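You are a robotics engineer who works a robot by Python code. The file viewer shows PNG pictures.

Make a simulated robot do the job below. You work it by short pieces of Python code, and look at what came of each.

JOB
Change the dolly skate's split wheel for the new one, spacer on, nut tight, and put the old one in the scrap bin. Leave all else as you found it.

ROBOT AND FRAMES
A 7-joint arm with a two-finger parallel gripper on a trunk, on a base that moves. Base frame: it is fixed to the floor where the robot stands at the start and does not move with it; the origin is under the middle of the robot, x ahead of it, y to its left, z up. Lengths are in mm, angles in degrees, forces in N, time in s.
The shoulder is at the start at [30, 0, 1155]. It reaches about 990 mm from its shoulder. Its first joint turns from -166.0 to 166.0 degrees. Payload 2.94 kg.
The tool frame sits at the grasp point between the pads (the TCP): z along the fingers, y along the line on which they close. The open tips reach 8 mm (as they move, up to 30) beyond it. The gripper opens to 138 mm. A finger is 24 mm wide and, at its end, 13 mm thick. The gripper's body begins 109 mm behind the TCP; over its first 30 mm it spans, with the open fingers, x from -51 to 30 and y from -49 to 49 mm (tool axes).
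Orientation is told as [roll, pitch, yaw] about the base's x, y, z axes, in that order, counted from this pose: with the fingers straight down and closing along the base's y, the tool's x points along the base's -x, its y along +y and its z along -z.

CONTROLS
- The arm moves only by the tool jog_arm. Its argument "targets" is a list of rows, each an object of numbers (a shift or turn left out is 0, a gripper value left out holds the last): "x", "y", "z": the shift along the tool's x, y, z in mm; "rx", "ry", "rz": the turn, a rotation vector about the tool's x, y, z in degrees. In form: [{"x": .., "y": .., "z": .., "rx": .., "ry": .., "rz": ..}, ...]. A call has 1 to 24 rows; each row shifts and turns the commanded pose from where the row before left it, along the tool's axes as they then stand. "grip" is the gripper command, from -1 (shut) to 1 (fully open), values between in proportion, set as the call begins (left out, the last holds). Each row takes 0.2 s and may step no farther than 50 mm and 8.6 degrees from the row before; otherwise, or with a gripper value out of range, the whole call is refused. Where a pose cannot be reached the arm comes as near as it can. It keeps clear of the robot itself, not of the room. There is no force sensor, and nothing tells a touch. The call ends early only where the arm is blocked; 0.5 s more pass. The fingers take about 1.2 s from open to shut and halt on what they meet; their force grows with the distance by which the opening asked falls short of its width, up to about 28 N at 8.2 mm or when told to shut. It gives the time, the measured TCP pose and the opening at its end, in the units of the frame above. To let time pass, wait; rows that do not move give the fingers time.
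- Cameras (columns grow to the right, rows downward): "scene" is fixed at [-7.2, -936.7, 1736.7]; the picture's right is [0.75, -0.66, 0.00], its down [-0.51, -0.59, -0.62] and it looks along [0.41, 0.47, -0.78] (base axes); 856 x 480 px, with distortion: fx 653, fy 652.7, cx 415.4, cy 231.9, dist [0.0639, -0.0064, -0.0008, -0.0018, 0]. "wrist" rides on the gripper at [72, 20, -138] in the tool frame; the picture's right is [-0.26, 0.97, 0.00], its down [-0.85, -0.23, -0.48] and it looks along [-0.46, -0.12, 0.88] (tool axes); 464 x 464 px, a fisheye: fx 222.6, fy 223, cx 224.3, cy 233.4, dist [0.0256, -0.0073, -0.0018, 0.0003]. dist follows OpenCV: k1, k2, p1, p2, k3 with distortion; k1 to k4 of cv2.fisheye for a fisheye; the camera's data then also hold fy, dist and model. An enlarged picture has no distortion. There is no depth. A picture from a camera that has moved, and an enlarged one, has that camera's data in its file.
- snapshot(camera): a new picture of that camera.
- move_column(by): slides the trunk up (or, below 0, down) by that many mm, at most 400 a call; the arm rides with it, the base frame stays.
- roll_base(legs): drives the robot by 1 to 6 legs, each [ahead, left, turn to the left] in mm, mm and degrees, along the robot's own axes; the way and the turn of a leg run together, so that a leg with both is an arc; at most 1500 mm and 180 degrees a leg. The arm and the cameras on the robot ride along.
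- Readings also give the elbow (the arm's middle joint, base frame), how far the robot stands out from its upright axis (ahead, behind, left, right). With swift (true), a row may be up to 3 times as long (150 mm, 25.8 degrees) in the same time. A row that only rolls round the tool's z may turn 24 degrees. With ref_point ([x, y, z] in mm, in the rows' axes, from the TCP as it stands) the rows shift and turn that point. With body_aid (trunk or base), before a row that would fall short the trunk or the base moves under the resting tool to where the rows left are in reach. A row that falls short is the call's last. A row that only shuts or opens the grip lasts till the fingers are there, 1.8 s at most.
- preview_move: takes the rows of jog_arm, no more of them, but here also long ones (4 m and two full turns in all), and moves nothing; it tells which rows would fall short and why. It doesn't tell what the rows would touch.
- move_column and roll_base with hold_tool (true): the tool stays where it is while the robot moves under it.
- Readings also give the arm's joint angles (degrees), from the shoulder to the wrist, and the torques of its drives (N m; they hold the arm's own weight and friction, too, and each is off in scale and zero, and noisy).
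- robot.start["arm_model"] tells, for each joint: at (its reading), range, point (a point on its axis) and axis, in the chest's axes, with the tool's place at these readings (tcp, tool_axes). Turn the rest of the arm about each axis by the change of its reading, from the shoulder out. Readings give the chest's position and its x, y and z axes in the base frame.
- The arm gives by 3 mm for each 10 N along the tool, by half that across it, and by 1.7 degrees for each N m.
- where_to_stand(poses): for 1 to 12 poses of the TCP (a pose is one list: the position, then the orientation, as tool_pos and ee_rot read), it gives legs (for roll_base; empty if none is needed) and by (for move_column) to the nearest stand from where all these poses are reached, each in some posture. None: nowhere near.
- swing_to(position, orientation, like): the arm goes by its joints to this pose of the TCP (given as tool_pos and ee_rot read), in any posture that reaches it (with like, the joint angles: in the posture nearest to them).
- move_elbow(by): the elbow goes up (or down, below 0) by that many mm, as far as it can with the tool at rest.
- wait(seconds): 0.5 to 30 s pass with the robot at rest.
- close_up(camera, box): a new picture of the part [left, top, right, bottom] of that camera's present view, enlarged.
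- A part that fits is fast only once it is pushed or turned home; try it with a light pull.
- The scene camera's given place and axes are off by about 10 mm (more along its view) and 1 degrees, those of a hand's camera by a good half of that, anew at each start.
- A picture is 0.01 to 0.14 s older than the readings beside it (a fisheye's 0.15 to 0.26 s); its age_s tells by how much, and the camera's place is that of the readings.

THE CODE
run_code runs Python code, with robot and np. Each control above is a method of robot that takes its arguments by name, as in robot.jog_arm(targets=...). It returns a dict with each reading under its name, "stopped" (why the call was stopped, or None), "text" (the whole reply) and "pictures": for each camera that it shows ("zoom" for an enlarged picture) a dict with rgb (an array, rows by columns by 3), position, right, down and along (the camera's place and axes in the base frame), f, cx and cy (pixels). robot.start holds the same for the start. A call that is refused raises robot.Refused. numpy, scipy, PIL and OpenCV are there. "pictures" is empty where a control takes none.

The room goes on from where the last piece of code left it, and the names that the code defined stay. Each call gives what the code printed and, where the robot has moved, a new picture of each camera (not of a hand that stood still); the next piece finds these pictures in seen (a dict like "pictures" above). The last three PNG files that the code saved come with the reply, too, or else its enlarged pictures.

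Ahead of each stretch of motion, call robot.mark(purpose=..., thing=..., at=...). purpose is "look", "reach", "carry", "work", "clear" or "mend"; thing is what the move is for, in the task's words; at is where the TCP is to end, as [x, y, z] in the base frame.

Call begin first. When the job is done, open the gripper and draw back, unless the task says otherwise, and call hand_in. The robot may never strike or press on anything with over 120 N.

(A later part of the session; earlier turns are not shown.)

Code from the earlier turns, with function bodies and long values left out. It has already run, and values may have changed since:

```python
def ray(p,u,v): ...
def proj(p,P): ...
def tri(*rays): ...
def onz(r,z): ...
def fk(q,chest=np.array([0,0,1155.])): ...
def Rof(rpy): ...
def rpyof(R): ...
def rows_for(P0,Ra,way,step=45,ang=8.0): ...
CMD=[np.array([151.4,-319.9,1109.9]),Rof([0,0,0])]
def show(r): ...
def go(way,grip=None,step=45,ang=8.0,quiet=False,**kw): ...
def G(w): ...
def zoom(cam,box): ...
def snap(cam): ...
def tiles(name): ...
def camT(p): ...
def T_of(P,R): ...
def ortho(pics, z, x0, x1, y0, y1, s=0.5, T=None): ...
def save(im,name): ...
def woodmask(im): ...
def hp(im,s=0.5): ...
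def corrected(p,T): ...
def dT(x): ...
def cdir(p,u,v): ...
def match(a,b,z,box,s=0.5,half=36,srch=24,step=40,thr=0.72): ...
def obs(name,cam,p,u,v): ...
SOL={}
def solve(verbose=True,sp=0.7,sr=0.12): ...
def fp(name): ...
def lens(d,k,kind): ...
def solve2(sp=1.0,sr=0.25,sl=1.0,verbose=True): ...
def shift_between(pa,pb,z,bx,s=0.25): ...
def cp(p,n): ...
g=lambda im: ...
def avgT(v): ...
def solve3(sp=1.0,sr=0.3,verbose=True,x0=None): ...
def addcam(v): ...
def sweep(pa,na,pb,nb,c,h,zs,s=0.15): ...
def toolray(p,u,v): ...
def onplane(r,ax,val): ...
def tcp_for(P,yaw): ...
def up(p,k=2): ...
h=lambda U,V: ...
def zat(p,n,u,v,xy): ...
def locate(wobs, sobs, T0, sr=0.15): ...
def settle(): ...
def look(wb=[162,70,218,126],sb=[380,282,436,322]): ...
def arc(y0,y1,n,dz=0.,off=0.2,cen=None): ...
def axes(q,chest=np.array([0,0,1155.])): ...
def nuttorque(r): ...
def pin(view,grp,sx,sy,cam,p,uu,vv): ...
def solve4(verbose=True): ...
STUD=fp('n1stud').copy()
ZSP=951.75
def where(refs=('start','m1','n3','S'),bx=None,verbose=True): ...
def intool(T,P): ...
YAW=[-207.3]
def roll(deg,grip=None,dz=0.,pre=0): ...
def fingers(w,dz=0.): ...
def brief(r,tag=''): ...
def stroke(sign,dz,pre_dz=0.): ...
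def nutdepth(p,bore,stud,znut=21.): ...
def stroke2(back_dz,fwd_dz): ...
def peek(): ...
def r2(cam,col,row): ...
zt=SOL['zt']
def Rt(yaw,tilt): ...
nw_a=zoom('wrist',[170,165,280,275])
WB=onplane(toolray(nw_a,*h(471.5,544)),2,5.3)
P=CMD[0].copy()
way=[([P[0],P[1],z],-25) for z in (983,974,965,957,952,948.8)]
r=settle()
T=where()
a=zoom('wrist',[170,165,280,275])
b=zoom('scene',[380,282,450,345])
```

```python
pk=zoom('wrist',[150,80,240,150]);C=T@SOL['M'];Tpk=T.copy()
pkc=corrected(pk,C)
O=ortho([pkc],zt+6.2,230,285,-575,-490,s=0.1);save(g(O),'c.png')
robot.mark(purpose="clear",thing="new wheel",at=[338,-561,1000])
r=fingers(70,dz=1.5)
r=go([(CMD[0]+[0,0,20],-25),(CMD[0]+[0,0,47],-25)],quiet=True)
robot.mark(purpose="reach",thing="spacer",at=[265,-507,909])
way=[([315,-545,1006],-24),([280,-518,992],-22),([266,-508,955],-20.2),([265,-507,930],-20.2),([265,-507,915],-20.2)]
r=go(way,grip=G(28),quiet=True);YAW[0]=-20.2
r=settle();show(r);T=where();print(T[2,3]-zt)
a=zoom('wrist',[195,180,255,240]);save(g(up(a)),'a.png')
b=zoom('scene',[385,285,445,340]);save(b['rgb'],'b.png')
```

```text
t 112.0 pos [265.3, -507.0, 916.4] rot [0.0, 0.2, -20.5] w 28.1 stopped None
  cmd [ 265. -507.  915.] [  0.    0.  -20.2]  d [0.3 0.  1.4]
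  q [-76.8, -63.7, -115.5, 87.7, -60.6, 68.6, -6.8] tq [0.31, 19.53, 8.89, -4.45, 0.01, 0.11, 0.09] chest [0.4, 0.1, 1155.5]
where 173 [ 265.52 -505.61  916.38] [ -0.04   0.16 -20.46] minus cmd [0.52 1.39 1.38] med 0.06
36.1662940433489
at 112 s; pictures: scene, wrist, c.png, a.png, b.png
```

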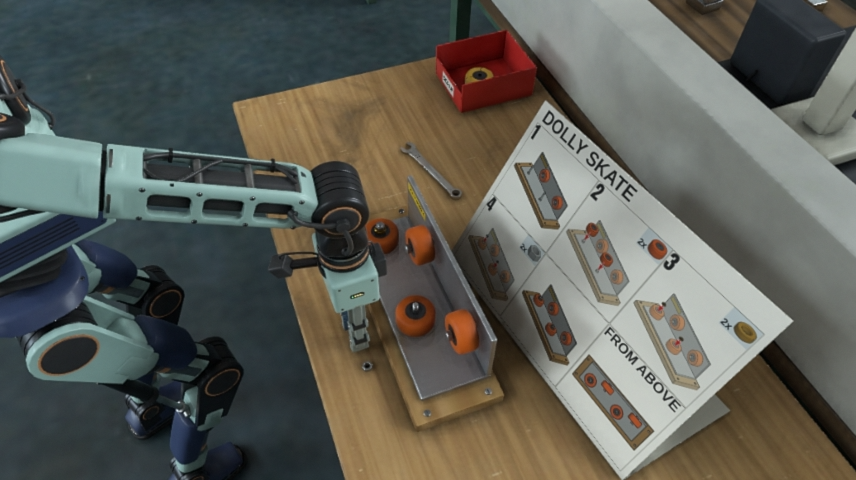

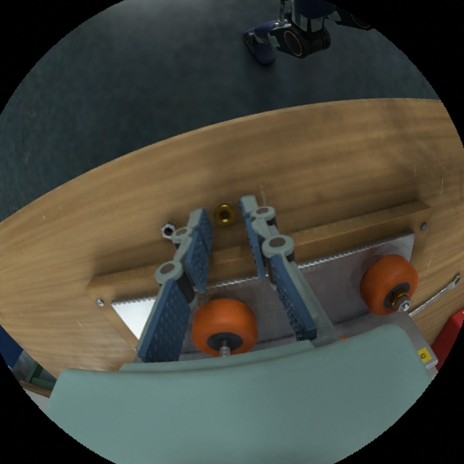

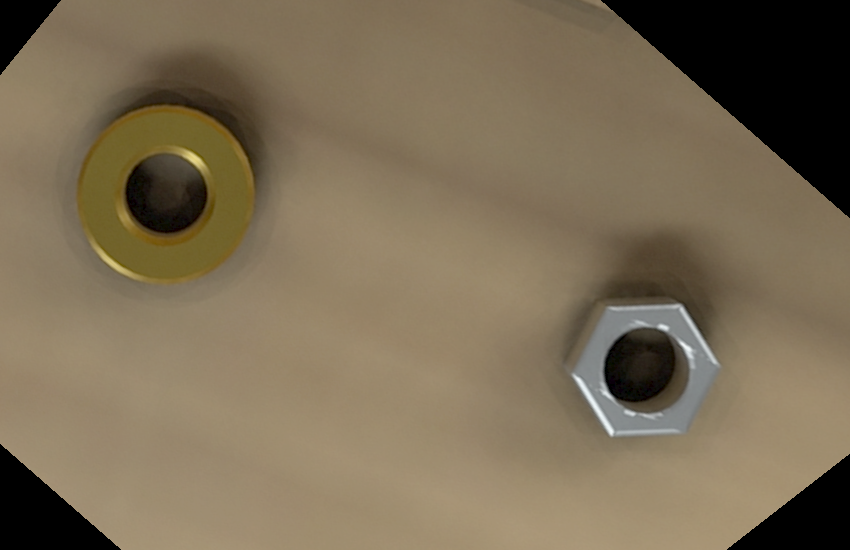

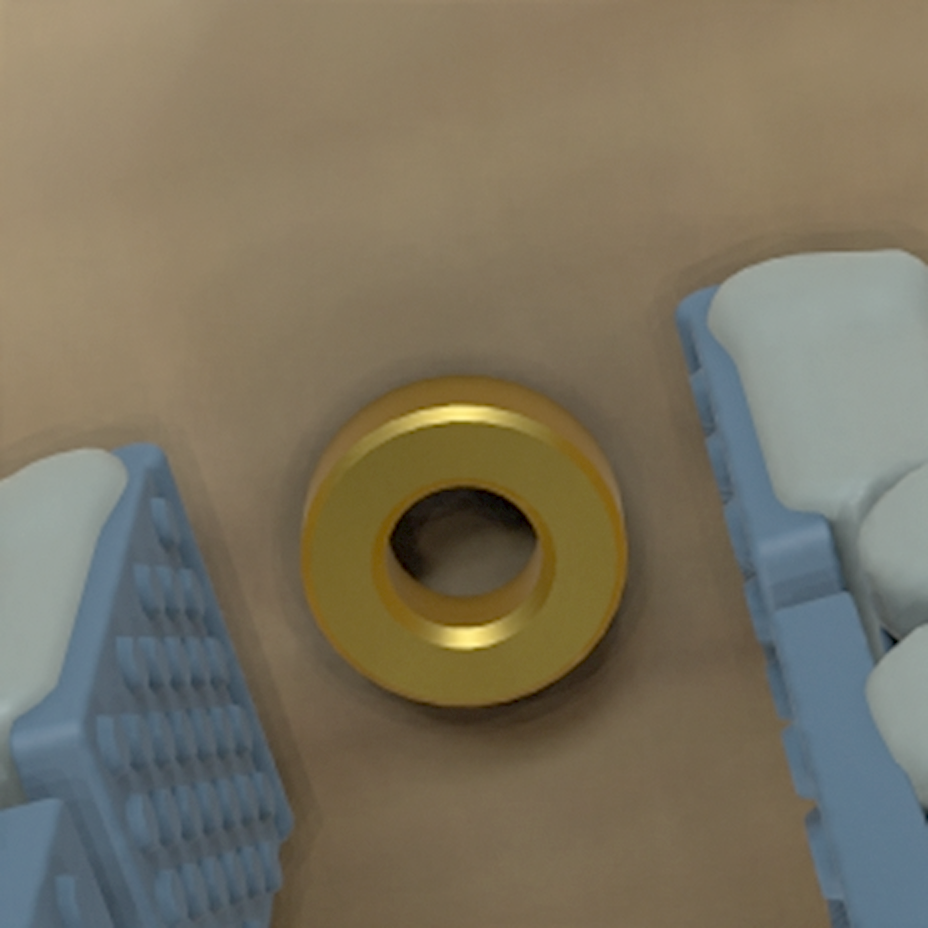

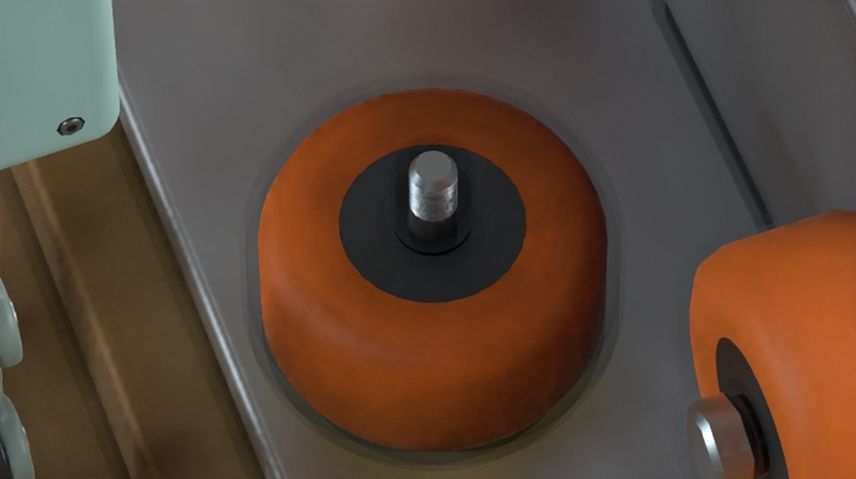

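```python
P=CMD[0]+[0,-1.0,-6.7]
r=go([(P+[0,0,2],-20.2),(P,-20.2)],quiet=True)
r=fingers(10);brief(r,'closed')
r=settle();T=where();SPZ=T[2,3]-zt;print('spacer bottom in tool',SPZ)
a0=zoom('wrist',[195,180,255,240])
if 16.5<r['grip_width']<19.5:
    robot.mark(purpose="carry",thing="spacer",at=[338,-561,975])
    way=[(P+[0,0,30],-20.2),([272,-512,985],-20.2),([300,-533,1010],-20.2),([332,-556,1010],-20.2),([338.2,-560.9,1003],-20.2),([338.2,-560.9,995],-20.2)]
    r=go(way,quiet=True);r=settle();show(r)
    T=where();print('stud',intool(T,STUD))
    a=zoom('wrist',[195,180,255,240])
    save(g(np.hstack([up(a0),up(a)])),'a.png')
```

```text
closed t 113.6 d [-0.4  0.5  1. ] rot [-0.1, 0.2, -20.5] w 17.5 q7 -6.8 tq [0.23, 19.2, 8.86, -4.39, 0.02, 0.08, 0.09]
where 178 [ 264.59 -506.8   909.98] [ -0.03   0.21 -20.45] minus cmd [-0.41  1.2   1.68] med 0.06
spacer bottom in tool 29.765576916659484
t 116.4 pos [336.6, -561.2, 995.9] rot [-0.1, 0.2, -20.5] w 17.5 stopped None
  cmd [ 338.2 -560.9  995. ] [  0.    0.  -20.2]  d [-1.6 -0.3  0.9]
  q [-91.7, -65.8, -114.2, 59.7, -57.0, 83.5, -15.3] tq [0.18, 22.67, 7.76, -4.98, 0.02, 0.09, 0.09] chest [0.4, 0.1, 1155.5]
where 124 [ 337.64 -560.71  995.58] [ -0.02   0.39 -20.48] minus cmd [-0.56  0.19  0.58] med 0.07
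stud [ 0.21  0.5  33.67]
at 116 s; pictures: scene, wrist, a.png
```

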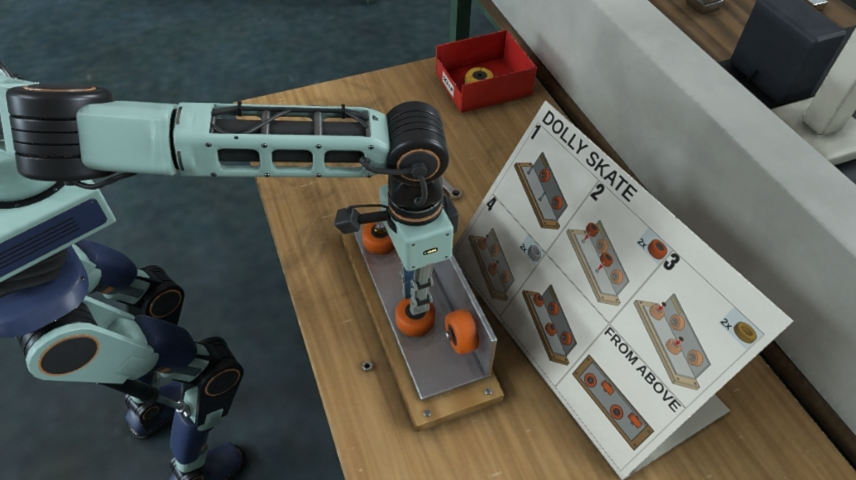

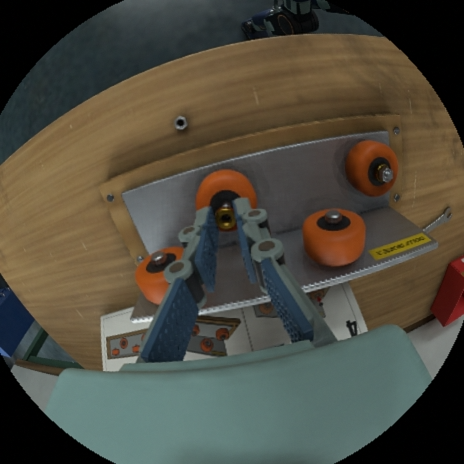

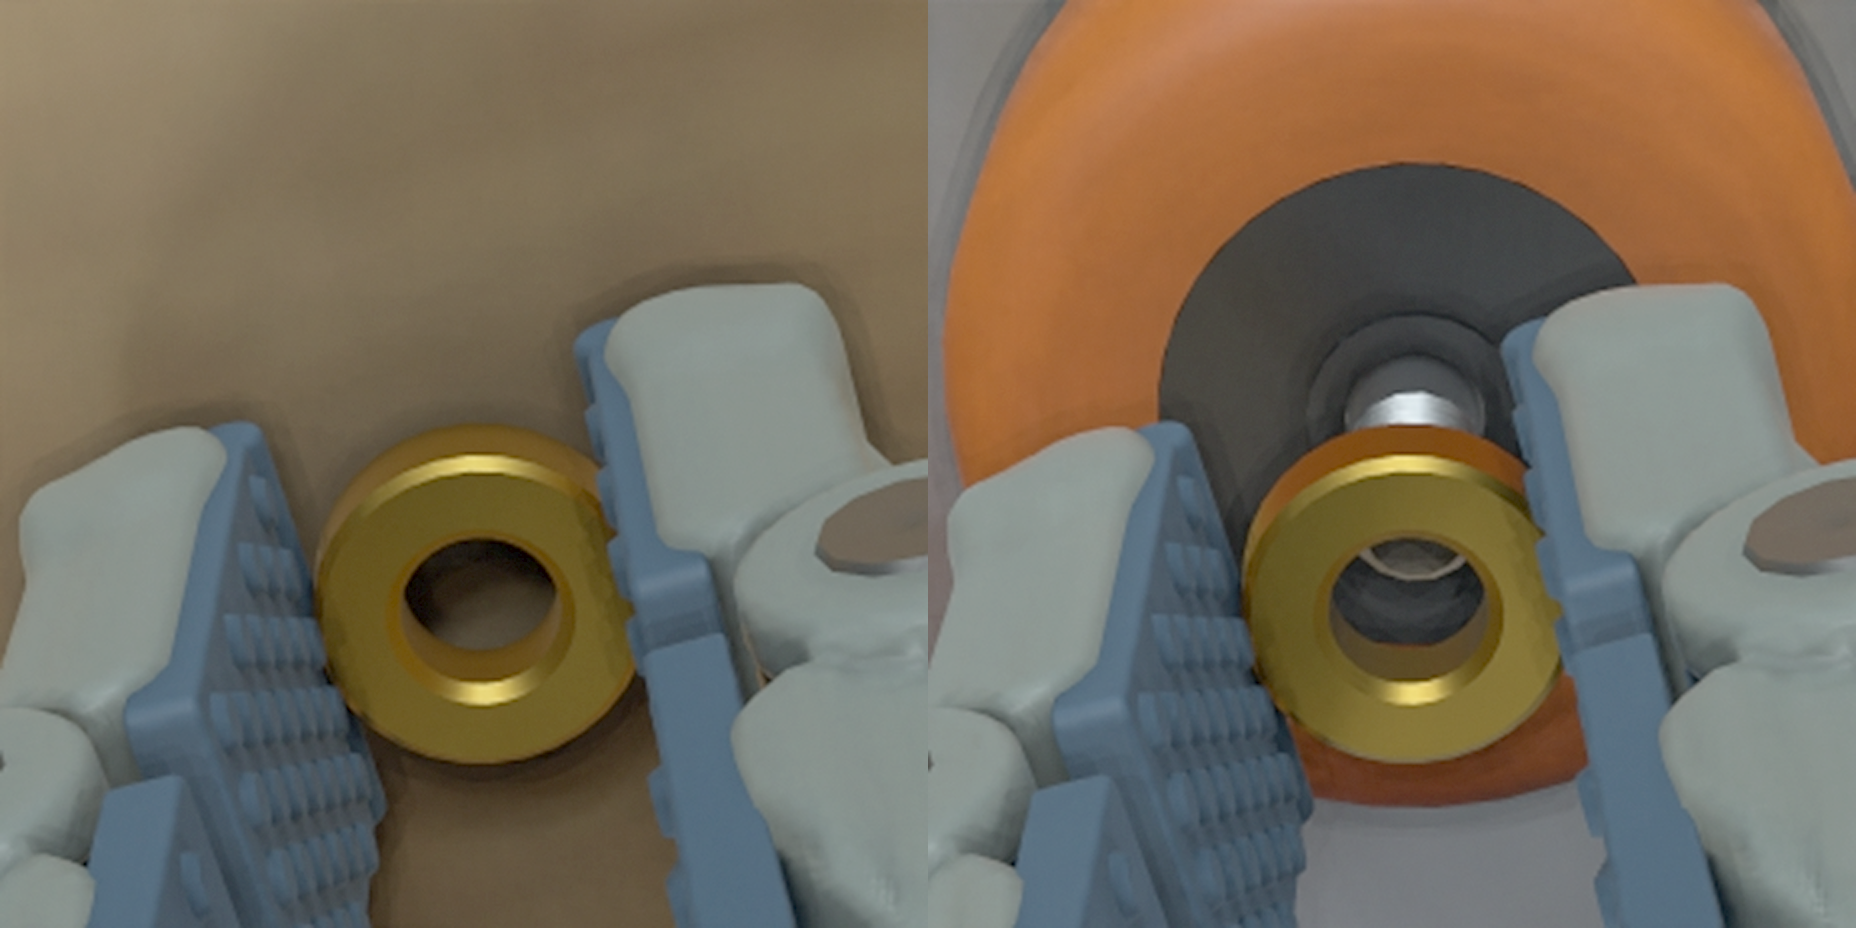

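```python
SB=onplane(toolray(a,*h(1409-928,617)),2,SPZ-6);st=intool(T,STUD);print(SB,st)
d=T[:3,:3]@np.r_[(st-SB)[:2],0];d[2]=0;print(d)
P=CMD[0]+d*0.8
r=go([(P+[0,0,z],-20.2) for z in (-2,-4,-6,-8.5)],quiet=True);brief(r,'entering')
if r['tool_pos'][2]-CMD[0][2]<2.6:
    r=go([(P+[0,0,z],-20.2) for z in (-13,-18,-21.3)],quiet=True)
r=settle();brief(r)
T=where();print('spacer bottom z',T[2,3]-SPZ)
a=zoom('wrist',[195,180,255,240]);save(g(up(a)),'a.png')
```

```text
[-0.85 -0.02 23.77] [ 0.21  0.5  33.67]
[-0.81  0.86  0.  ]
entering t 117.5 d [-0.65  1.61  1.3 ] rot [-0.1, 0.2, -20.4] w 17.5 q7 -14.9 tq [0.64, 21.99, 7.98, -5.0, 0.08, 0.03, 0.05]
 t 118.8 d [-0.55  1.11  3.  ] rot [-0.2, 0.1, -20.6] w 17.5 q7 -14.5 tq [0.16, 20.73, 7.08, -4.19, 0.04, 0.1, 0.1]
where 92 [ 337.11 -559.39  975.32] [ -0.1    0.33 -20.51] minus cmd [-0.45  0.82  1.62] med 0.11
spacer bottom z 945.5524002224885
at 119 s; pictures: scene, wrist, a.png
```

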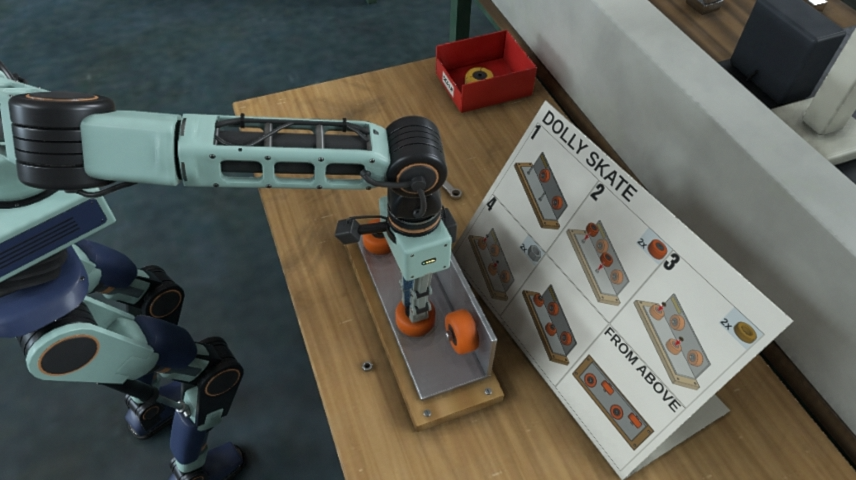

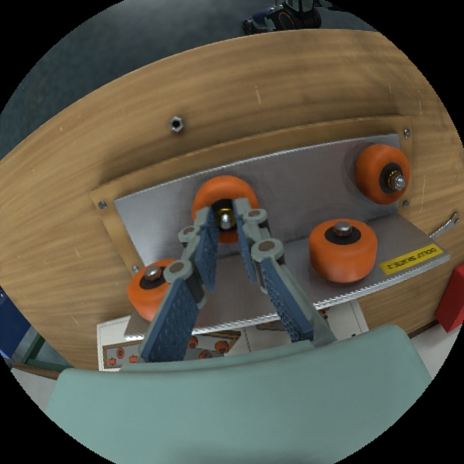

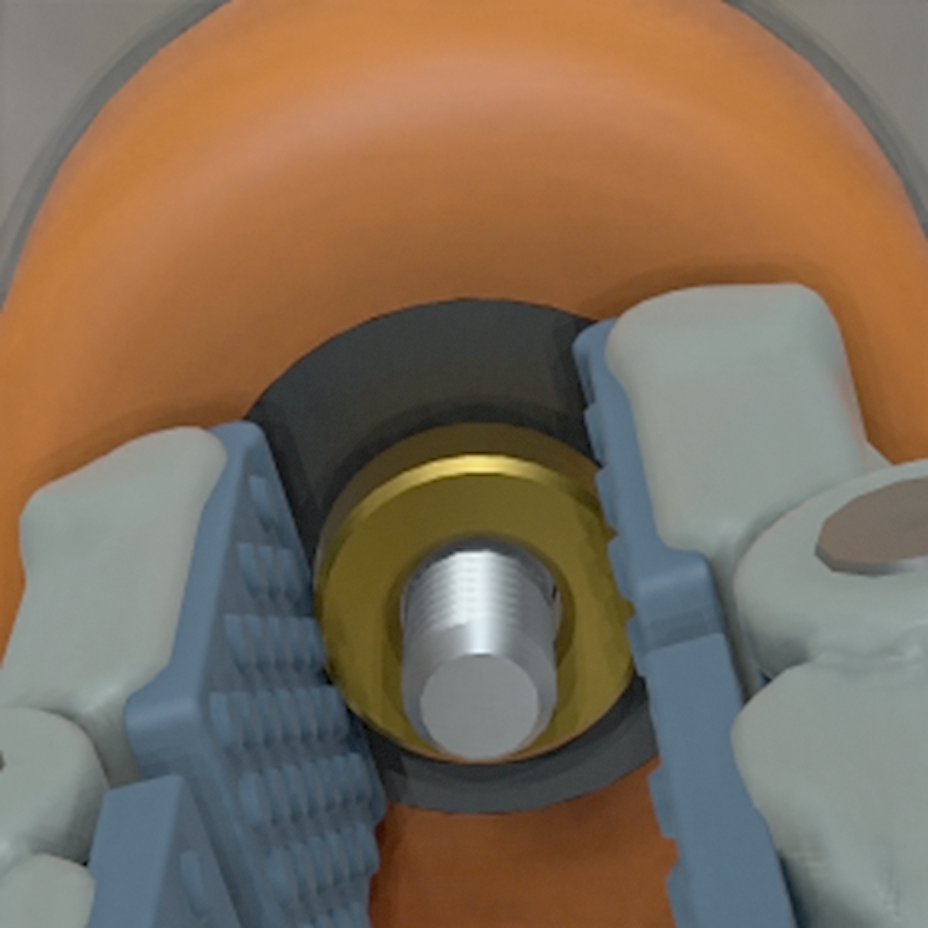

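```python
robot.mark(purpose="clear",thing="spacer",at=[338,-560,1000])
r=fingers(25,dz=2.0)
P=CMD[0].copy()
robot.mark(purpose="reach",thing="nut",at=[248,-555,909])
way=[([P[0],P[1],999],-20.2),([310,-559,1008],-6),([270,-557,995],12),([250,-556,955],28),([248.3,-555.7,930],32.7),([248.3,-555.7,915],32.7)]
r=go(way,quiet=True);YAW[0]=32.7
r=settle();show(r);T=where();print(T[2,3]-zt,intool(T,[248,-554.6,zt+6.5]))
a=zoom('wrist',[195,180,255,240]);save(g(up(a)),'a.png')
b=zoom('scene',[388,290,440,328]);save(g(up(b)),'b.png')
```

```text
t 122.5 pos [248.3, -555.5, 916.4] rot [0.1, 0.0, 32.6] w 24.7 stopped None
  cmd [ 248.3 -555.7  915. ] [ 0.   0.  32.7]  d [0.  0.2 1.4]
  q [-76.0, -71.3, -109.8, 77.1, -66.6, 76.1, -65.7] tq [0.33, 21.22, 9.35, -3.6, 0.02, 0.08, 0.13] chest [0.4, 0.1, 1155.5]
where 101 [ 248.35 -554.55  916.13] [ 0.22 -0.   32.67] minus cmd [0.05 1.15 1.13] med 0.06
35.914361251528476 [ 0.32  0.04 29.41]
at 122 s; pictures: scene, wrist, a.png, b.png
```

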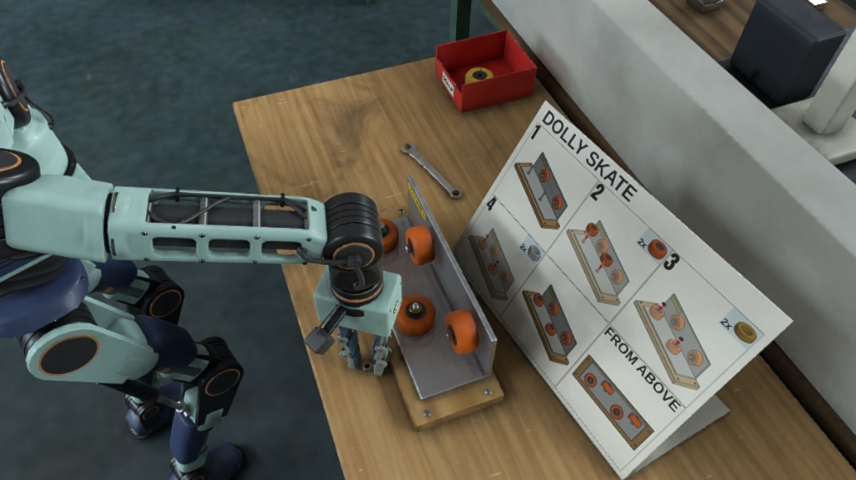

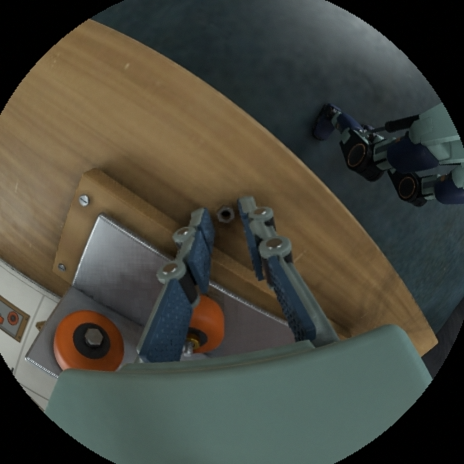

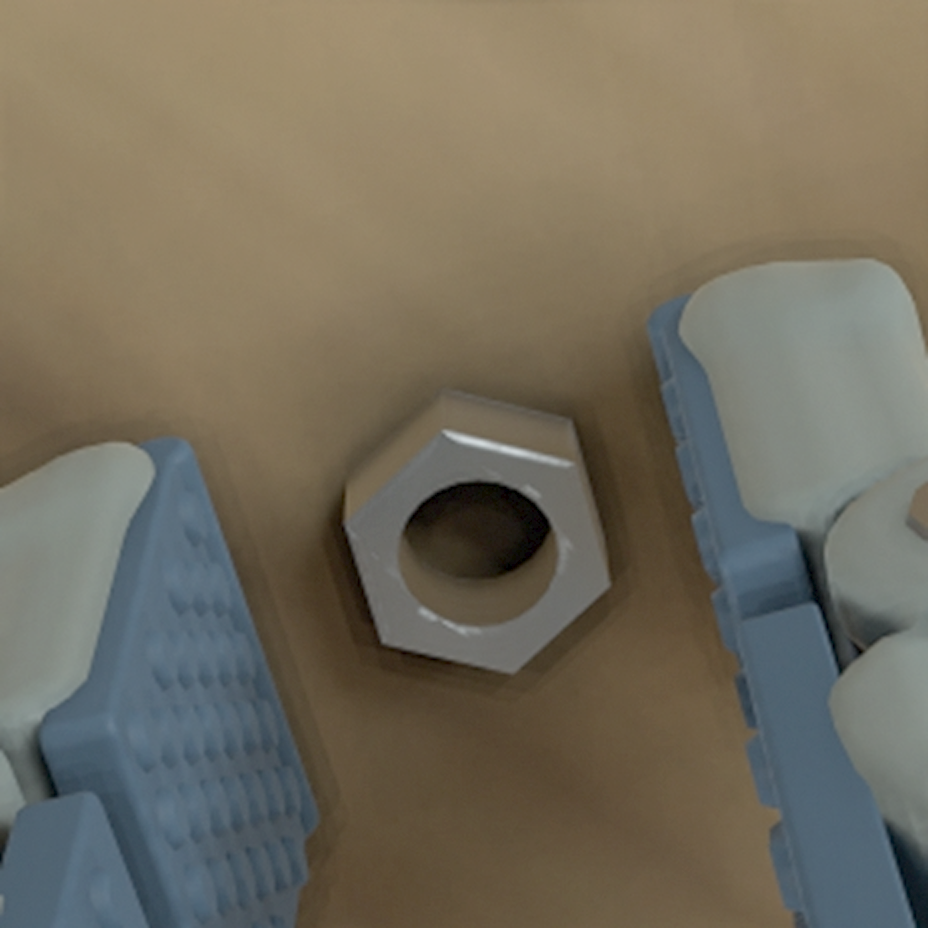

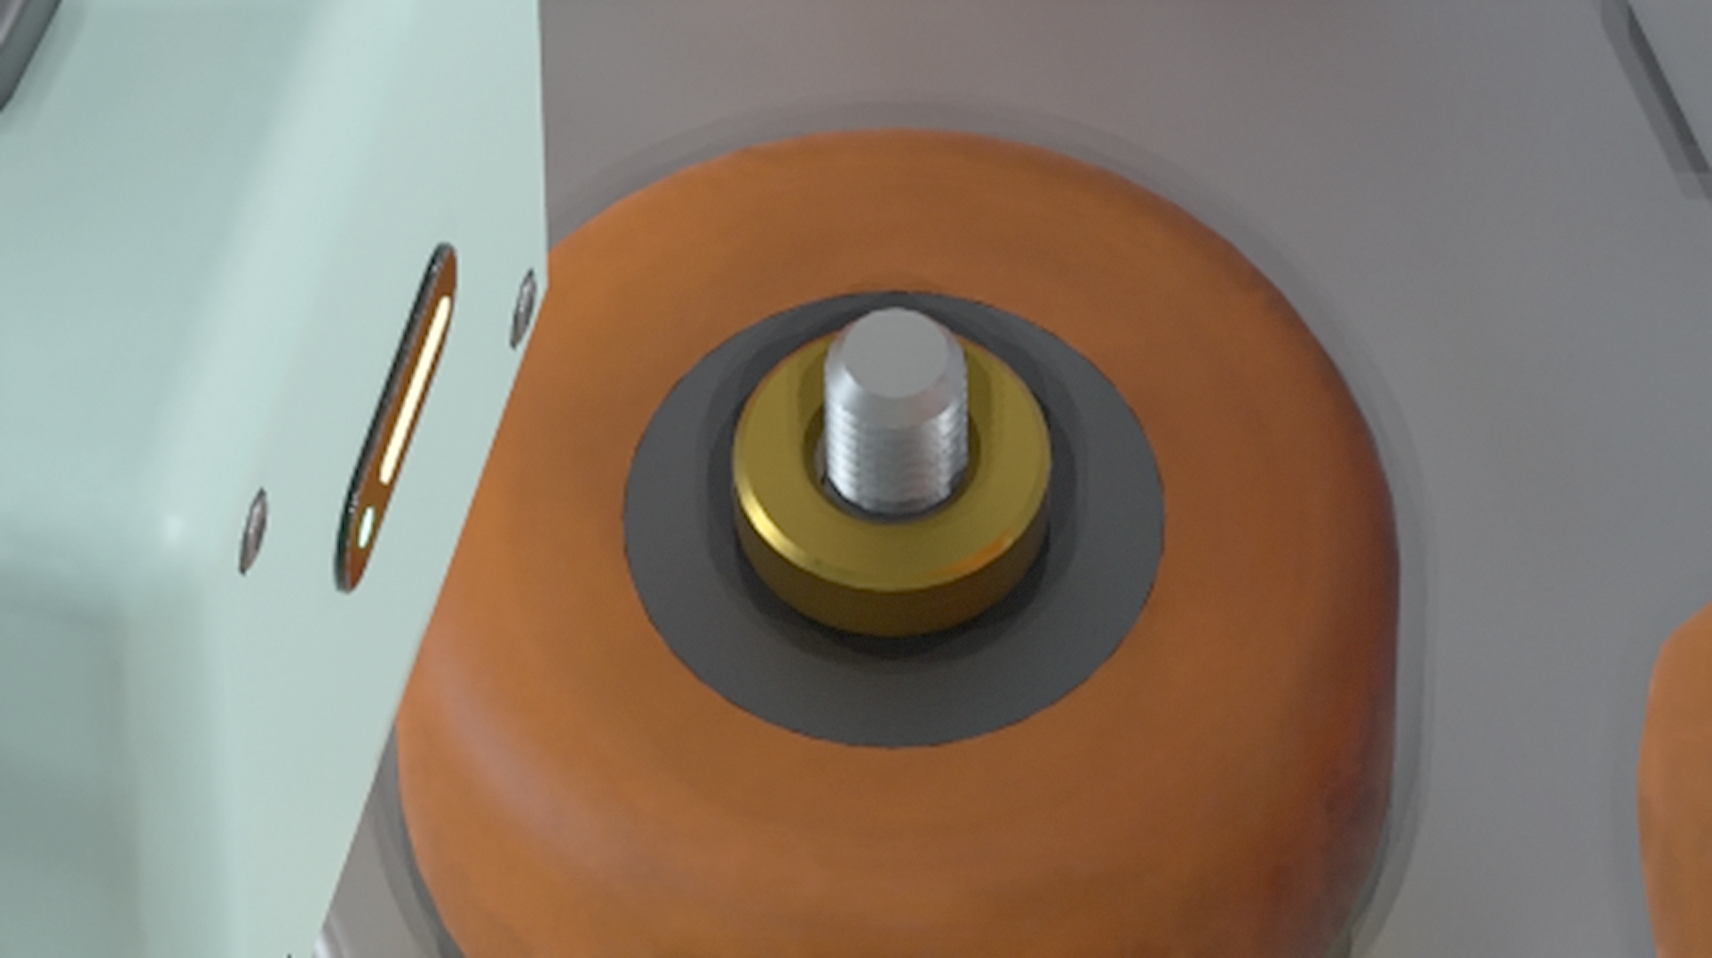

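```python
nb=onplane(toolray(a,*h(478,553)),2,29.4);print(nb)
d=T[:3,:3]@np.r_[nb[:2],0];d[2]=0
P=CMD[0]+d+[0,0,-6.8]
r=go([(P+[0,0,2],32.7),(P,32.7)],quiet=True)
r=fingers(6);brief(r,'closed')
r=settle();T=where();NZ=T[2,3]-zt;print('nut bottom in tool',NZ)
a0=zoom('wrist',[195,180,255,240])
if 12<r['grip_width']<14.6:
    robot.mark(purpose="carry",thing="nut",at=[338,-561,987])
    way=[(P+[0,0,30],35),([256,-556,985],50),([295,-558,1010],72),([332,-560.5,1010],89),([338.2,-561,1003],92.7),([338.2,-561,994.5],92.7)]
    r=go(way,quiet=True);YAW[0]=92.7;r=settle();show(r)
    T=where();print('stud',intool(T,STUD))
    a=zoom('wrist',[195,180,255,240])
    save(g(np.hstack([up(a0),up(a)])),'a.png')
    b=zoom('scene',[388,280,440,320]);save(g(b['rgb']),'b.png')
```

```text
[ 0.37  0.24 29.4 ]
closed t 124.0 d [-0.86  0.5   2.4 ] rot [0.1, 0.0, 32.6] w 13.4 q7 -65.6 tq [0.36, 20.7, 9.36, -3.63, -0.03, 0.05, 0.08]
where 143 [ 247.65 -554.9   909.43] [ 0.16 -0.04 32.64] minus cmd [-0.21  0.8   1.23] med 0.08
nut bottom in tool 29.217621473477266
t 127.7 pos [338.0, -561.8, 996.9] rot [-0.1, -0.1, 92.4] w 13.4 stopped None
  cmd [ 338.2 -561.   994.5] [ 0.   0.  92.7]  d [-0.2 -0.8  2.4]
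  q [-89.6, -71.9, -102.0, 59.6, -68.3, 89.3, -125.2] tq [0.34, 22.53, 8.6, -3.31, 0.0, 0.05, 0.09] chest [0.4, 0.1, 1155.5]
where 94 [ 337.86 -559.9   995.72] [-0.17 -0.07 92.32] minus cmd [-0.34  1.1   1.22] med 0.09
stud [ 0.22  0.57 33.8 ]
at 128 s; pictures: scene, wrist, a.png, b.png
```

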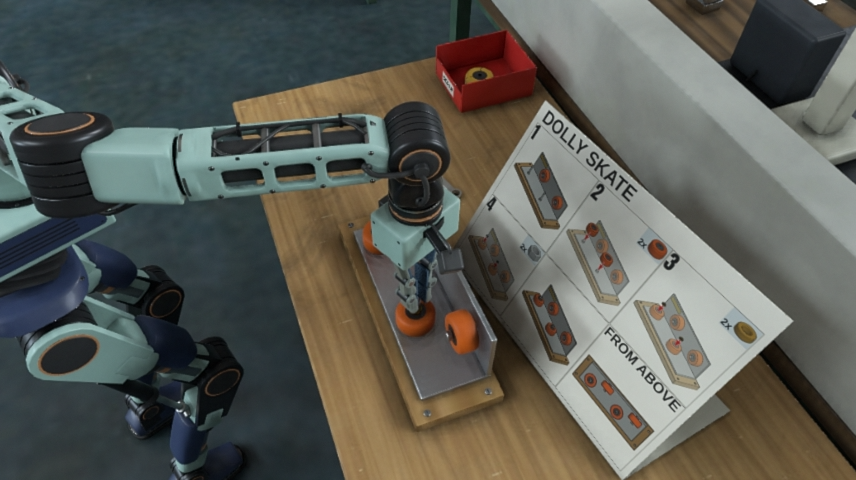

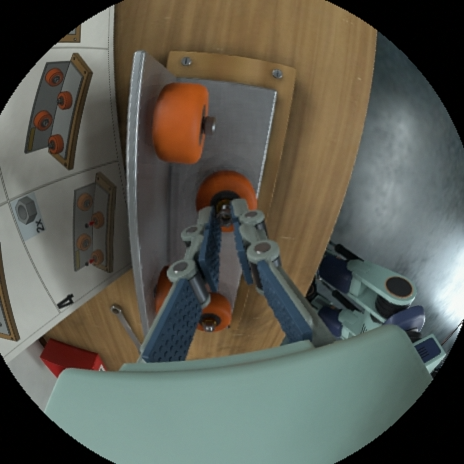

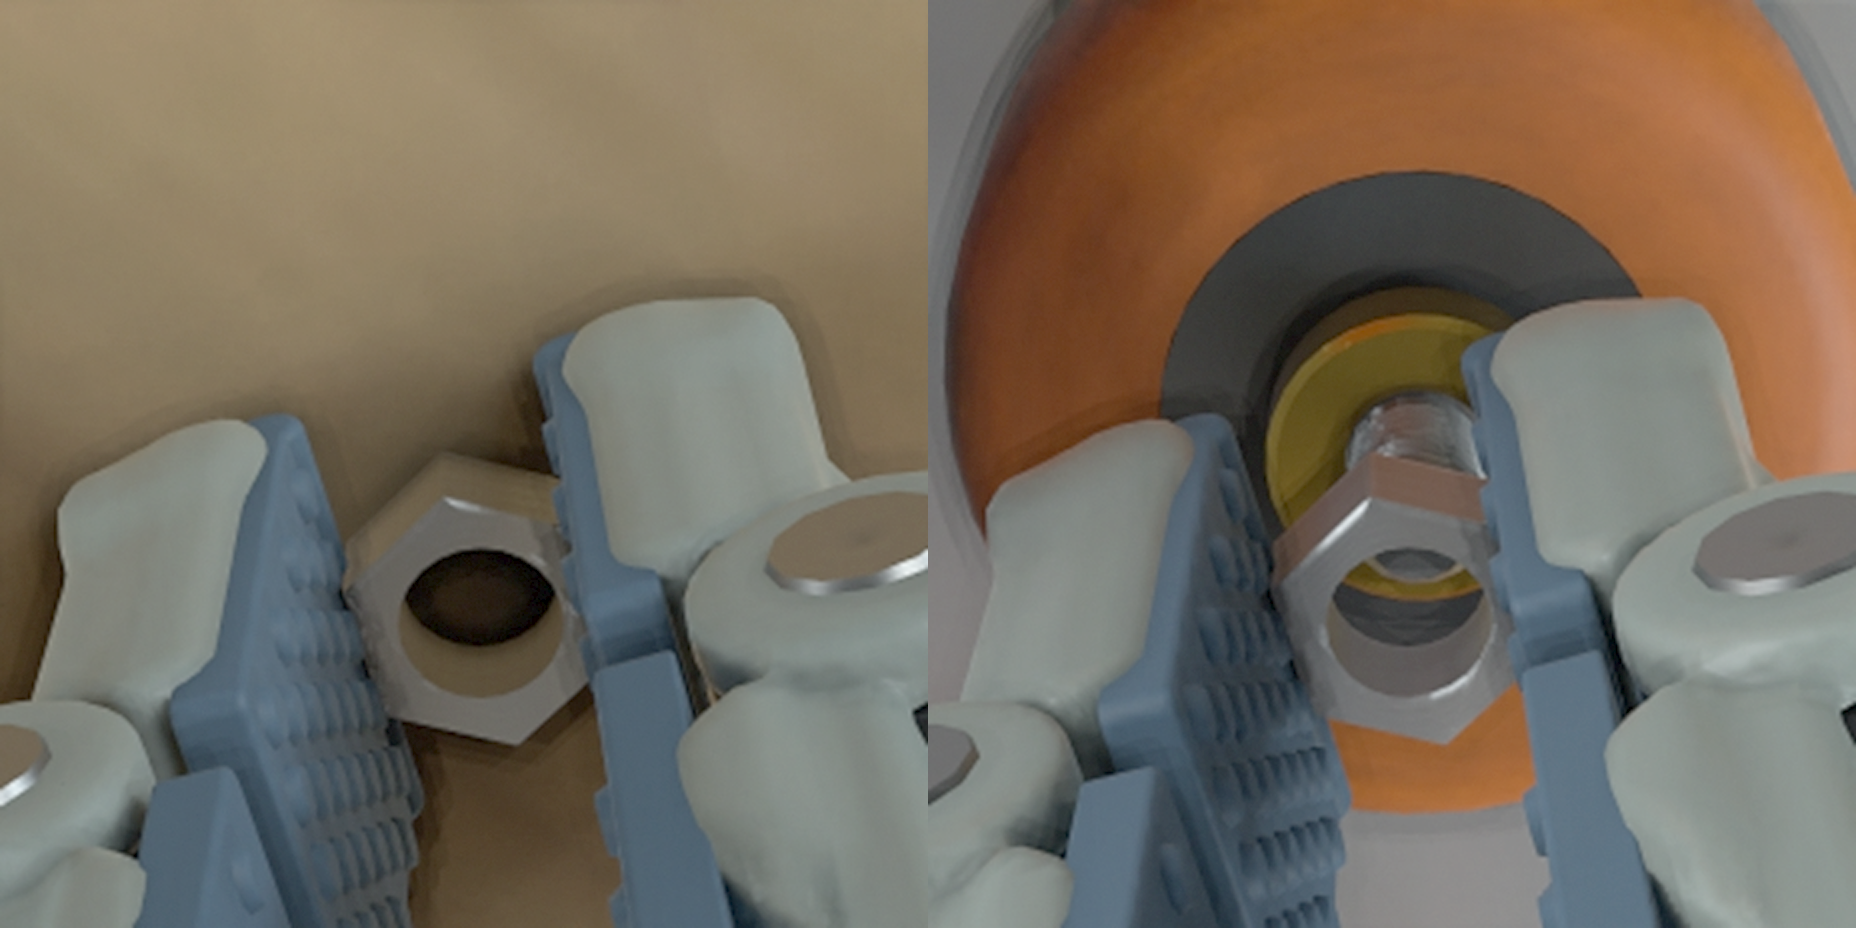

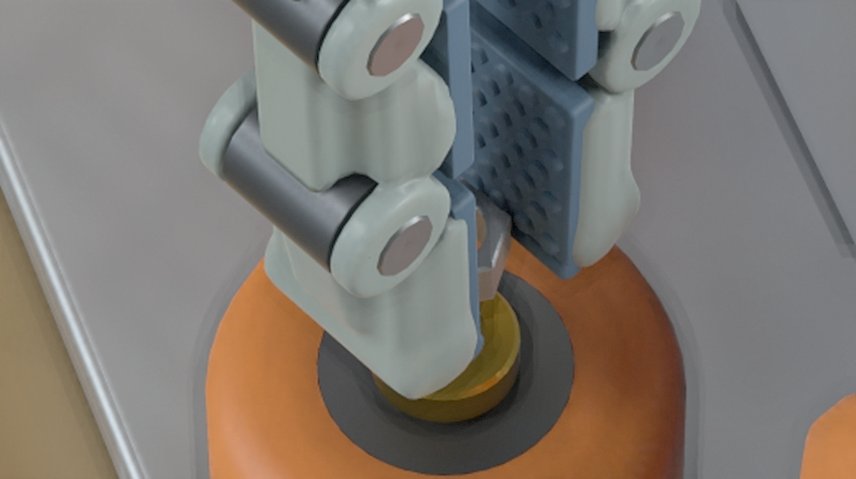

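```python
NB=onplane(toolray(a,*h(481,622)),2,NZ-6.5);st=intool(T,STUD);print(NB,st)
d=T[:3,:3]@np.r_[(st-NB)[:2],0];d[2]=0;print(d)
P=CMD[0]+d*0.8
r=go([(P+[0,0,z],92.7) for z in (-2.5,-5,-7,-8.7,-10)],quiet=True)
r=settle();brief(r)
T=where();print('nut bottom z',T[2,3]-NZ,'above seat',T[2,3]-NZ-ZSP,'stud',intool(T,STUD))
a,b=peek()
```

```text
[-0.62  0.02 22.72] [ 0.22  0.57 33.8 ]
[-0.51 -0.87  0.  ]
 t 129.3 d [-1.09  1.29  3.5 ] rot [-0.2, -0.1, 92.4] w 13.4 q7 -125.0 tq [0.21, 20.32, 7.37, -2.4, 0.06, -0.05, 0.13]
where 62 [ 337.1  -559.26  987.9 ] [-0.17  0.28 92.47] minus cmd [-0.69  2.43  3.4 ] med 0.12
nut bottom z 958.6855322812328 above seat 6.935532281232781 stud [ 0.72 -0.18 25.99]
at 129 s; pictures: scene, wrist, a.png
```

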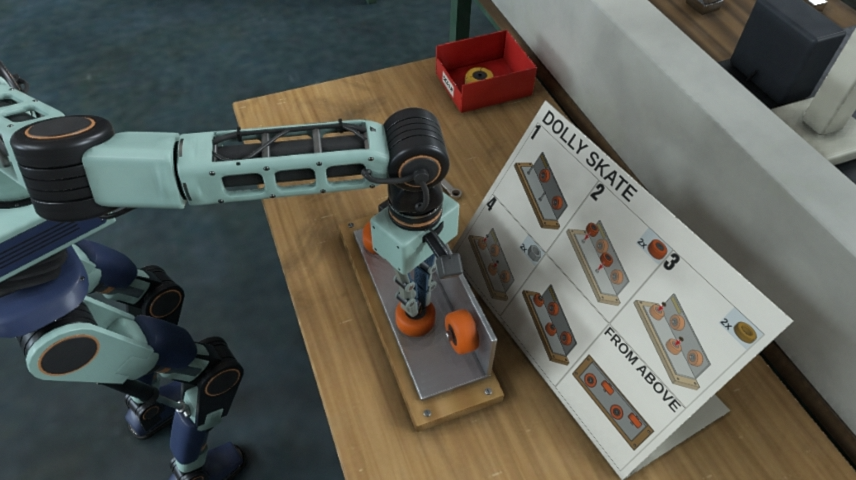

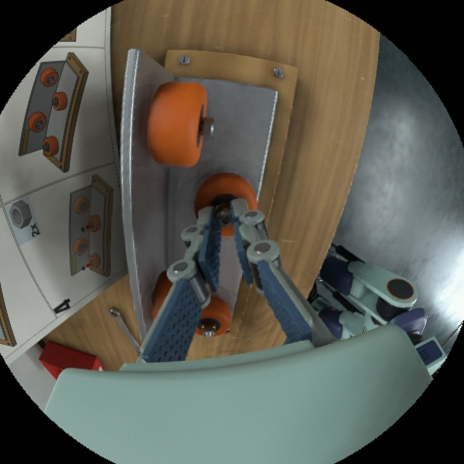

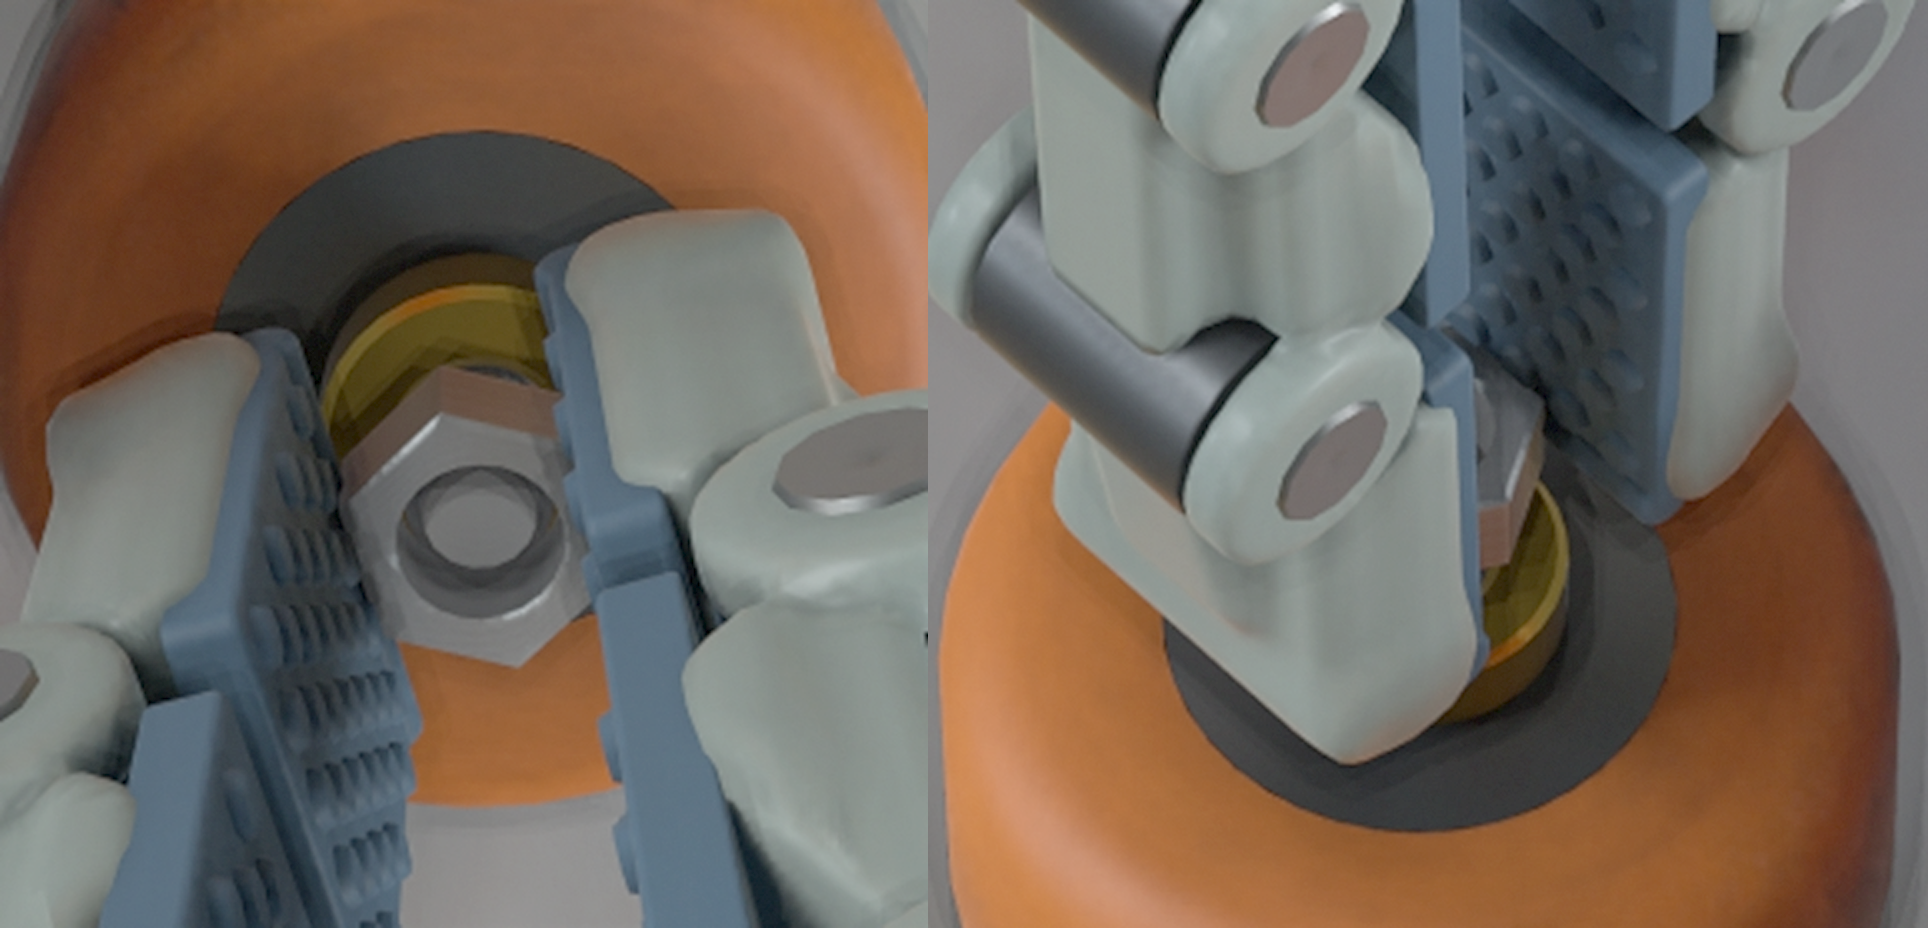

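```python
robot.mark(purpose="work",thing="nut",at=[float(x) for x in CMD[0]])
r=roll(-300,dz=-0.4);brief(r,'turned')
r=settle();brief(r)
T=where();print('nut bottom z',T[2,3]-NZ,'above seat',T[2,3]-NZ-ZSP,'stud',intool(T,STUD))
a1=zoom('wrist',[205,195,245,235]);save(g(np.hstack([up(a),up(a1)])),'a.png')
```

```text
turned t 132.2 d [0.51 1.09 2.5 ] rot [-0.1, 0.4, 152.1] w 13.4 q7 166.2 tq [1.02, 21.43, 4.73, -6.09, -0.3, 0.03, 0.12]
 t 132.7 d [0.41 1.09 2.5 ] rot [-0.1, 0.4, 152.1] w 13.4 q7 166.2 tq [1.21, 21.01, 4.97, -6.26, -0.37, 0.09, 0.08]
where 74 [ 337.6  -560.4   986.83] [ -0.3    0.3  152.04] minus cmd [-0.19  1.3   2.73] med 0.09
nut bottom z 957.6133277096267 above seat 5.863327709626674 stud [-0.45 -0.04 24.92]
at 133 s; pictures: scene, wrist, a.png
```

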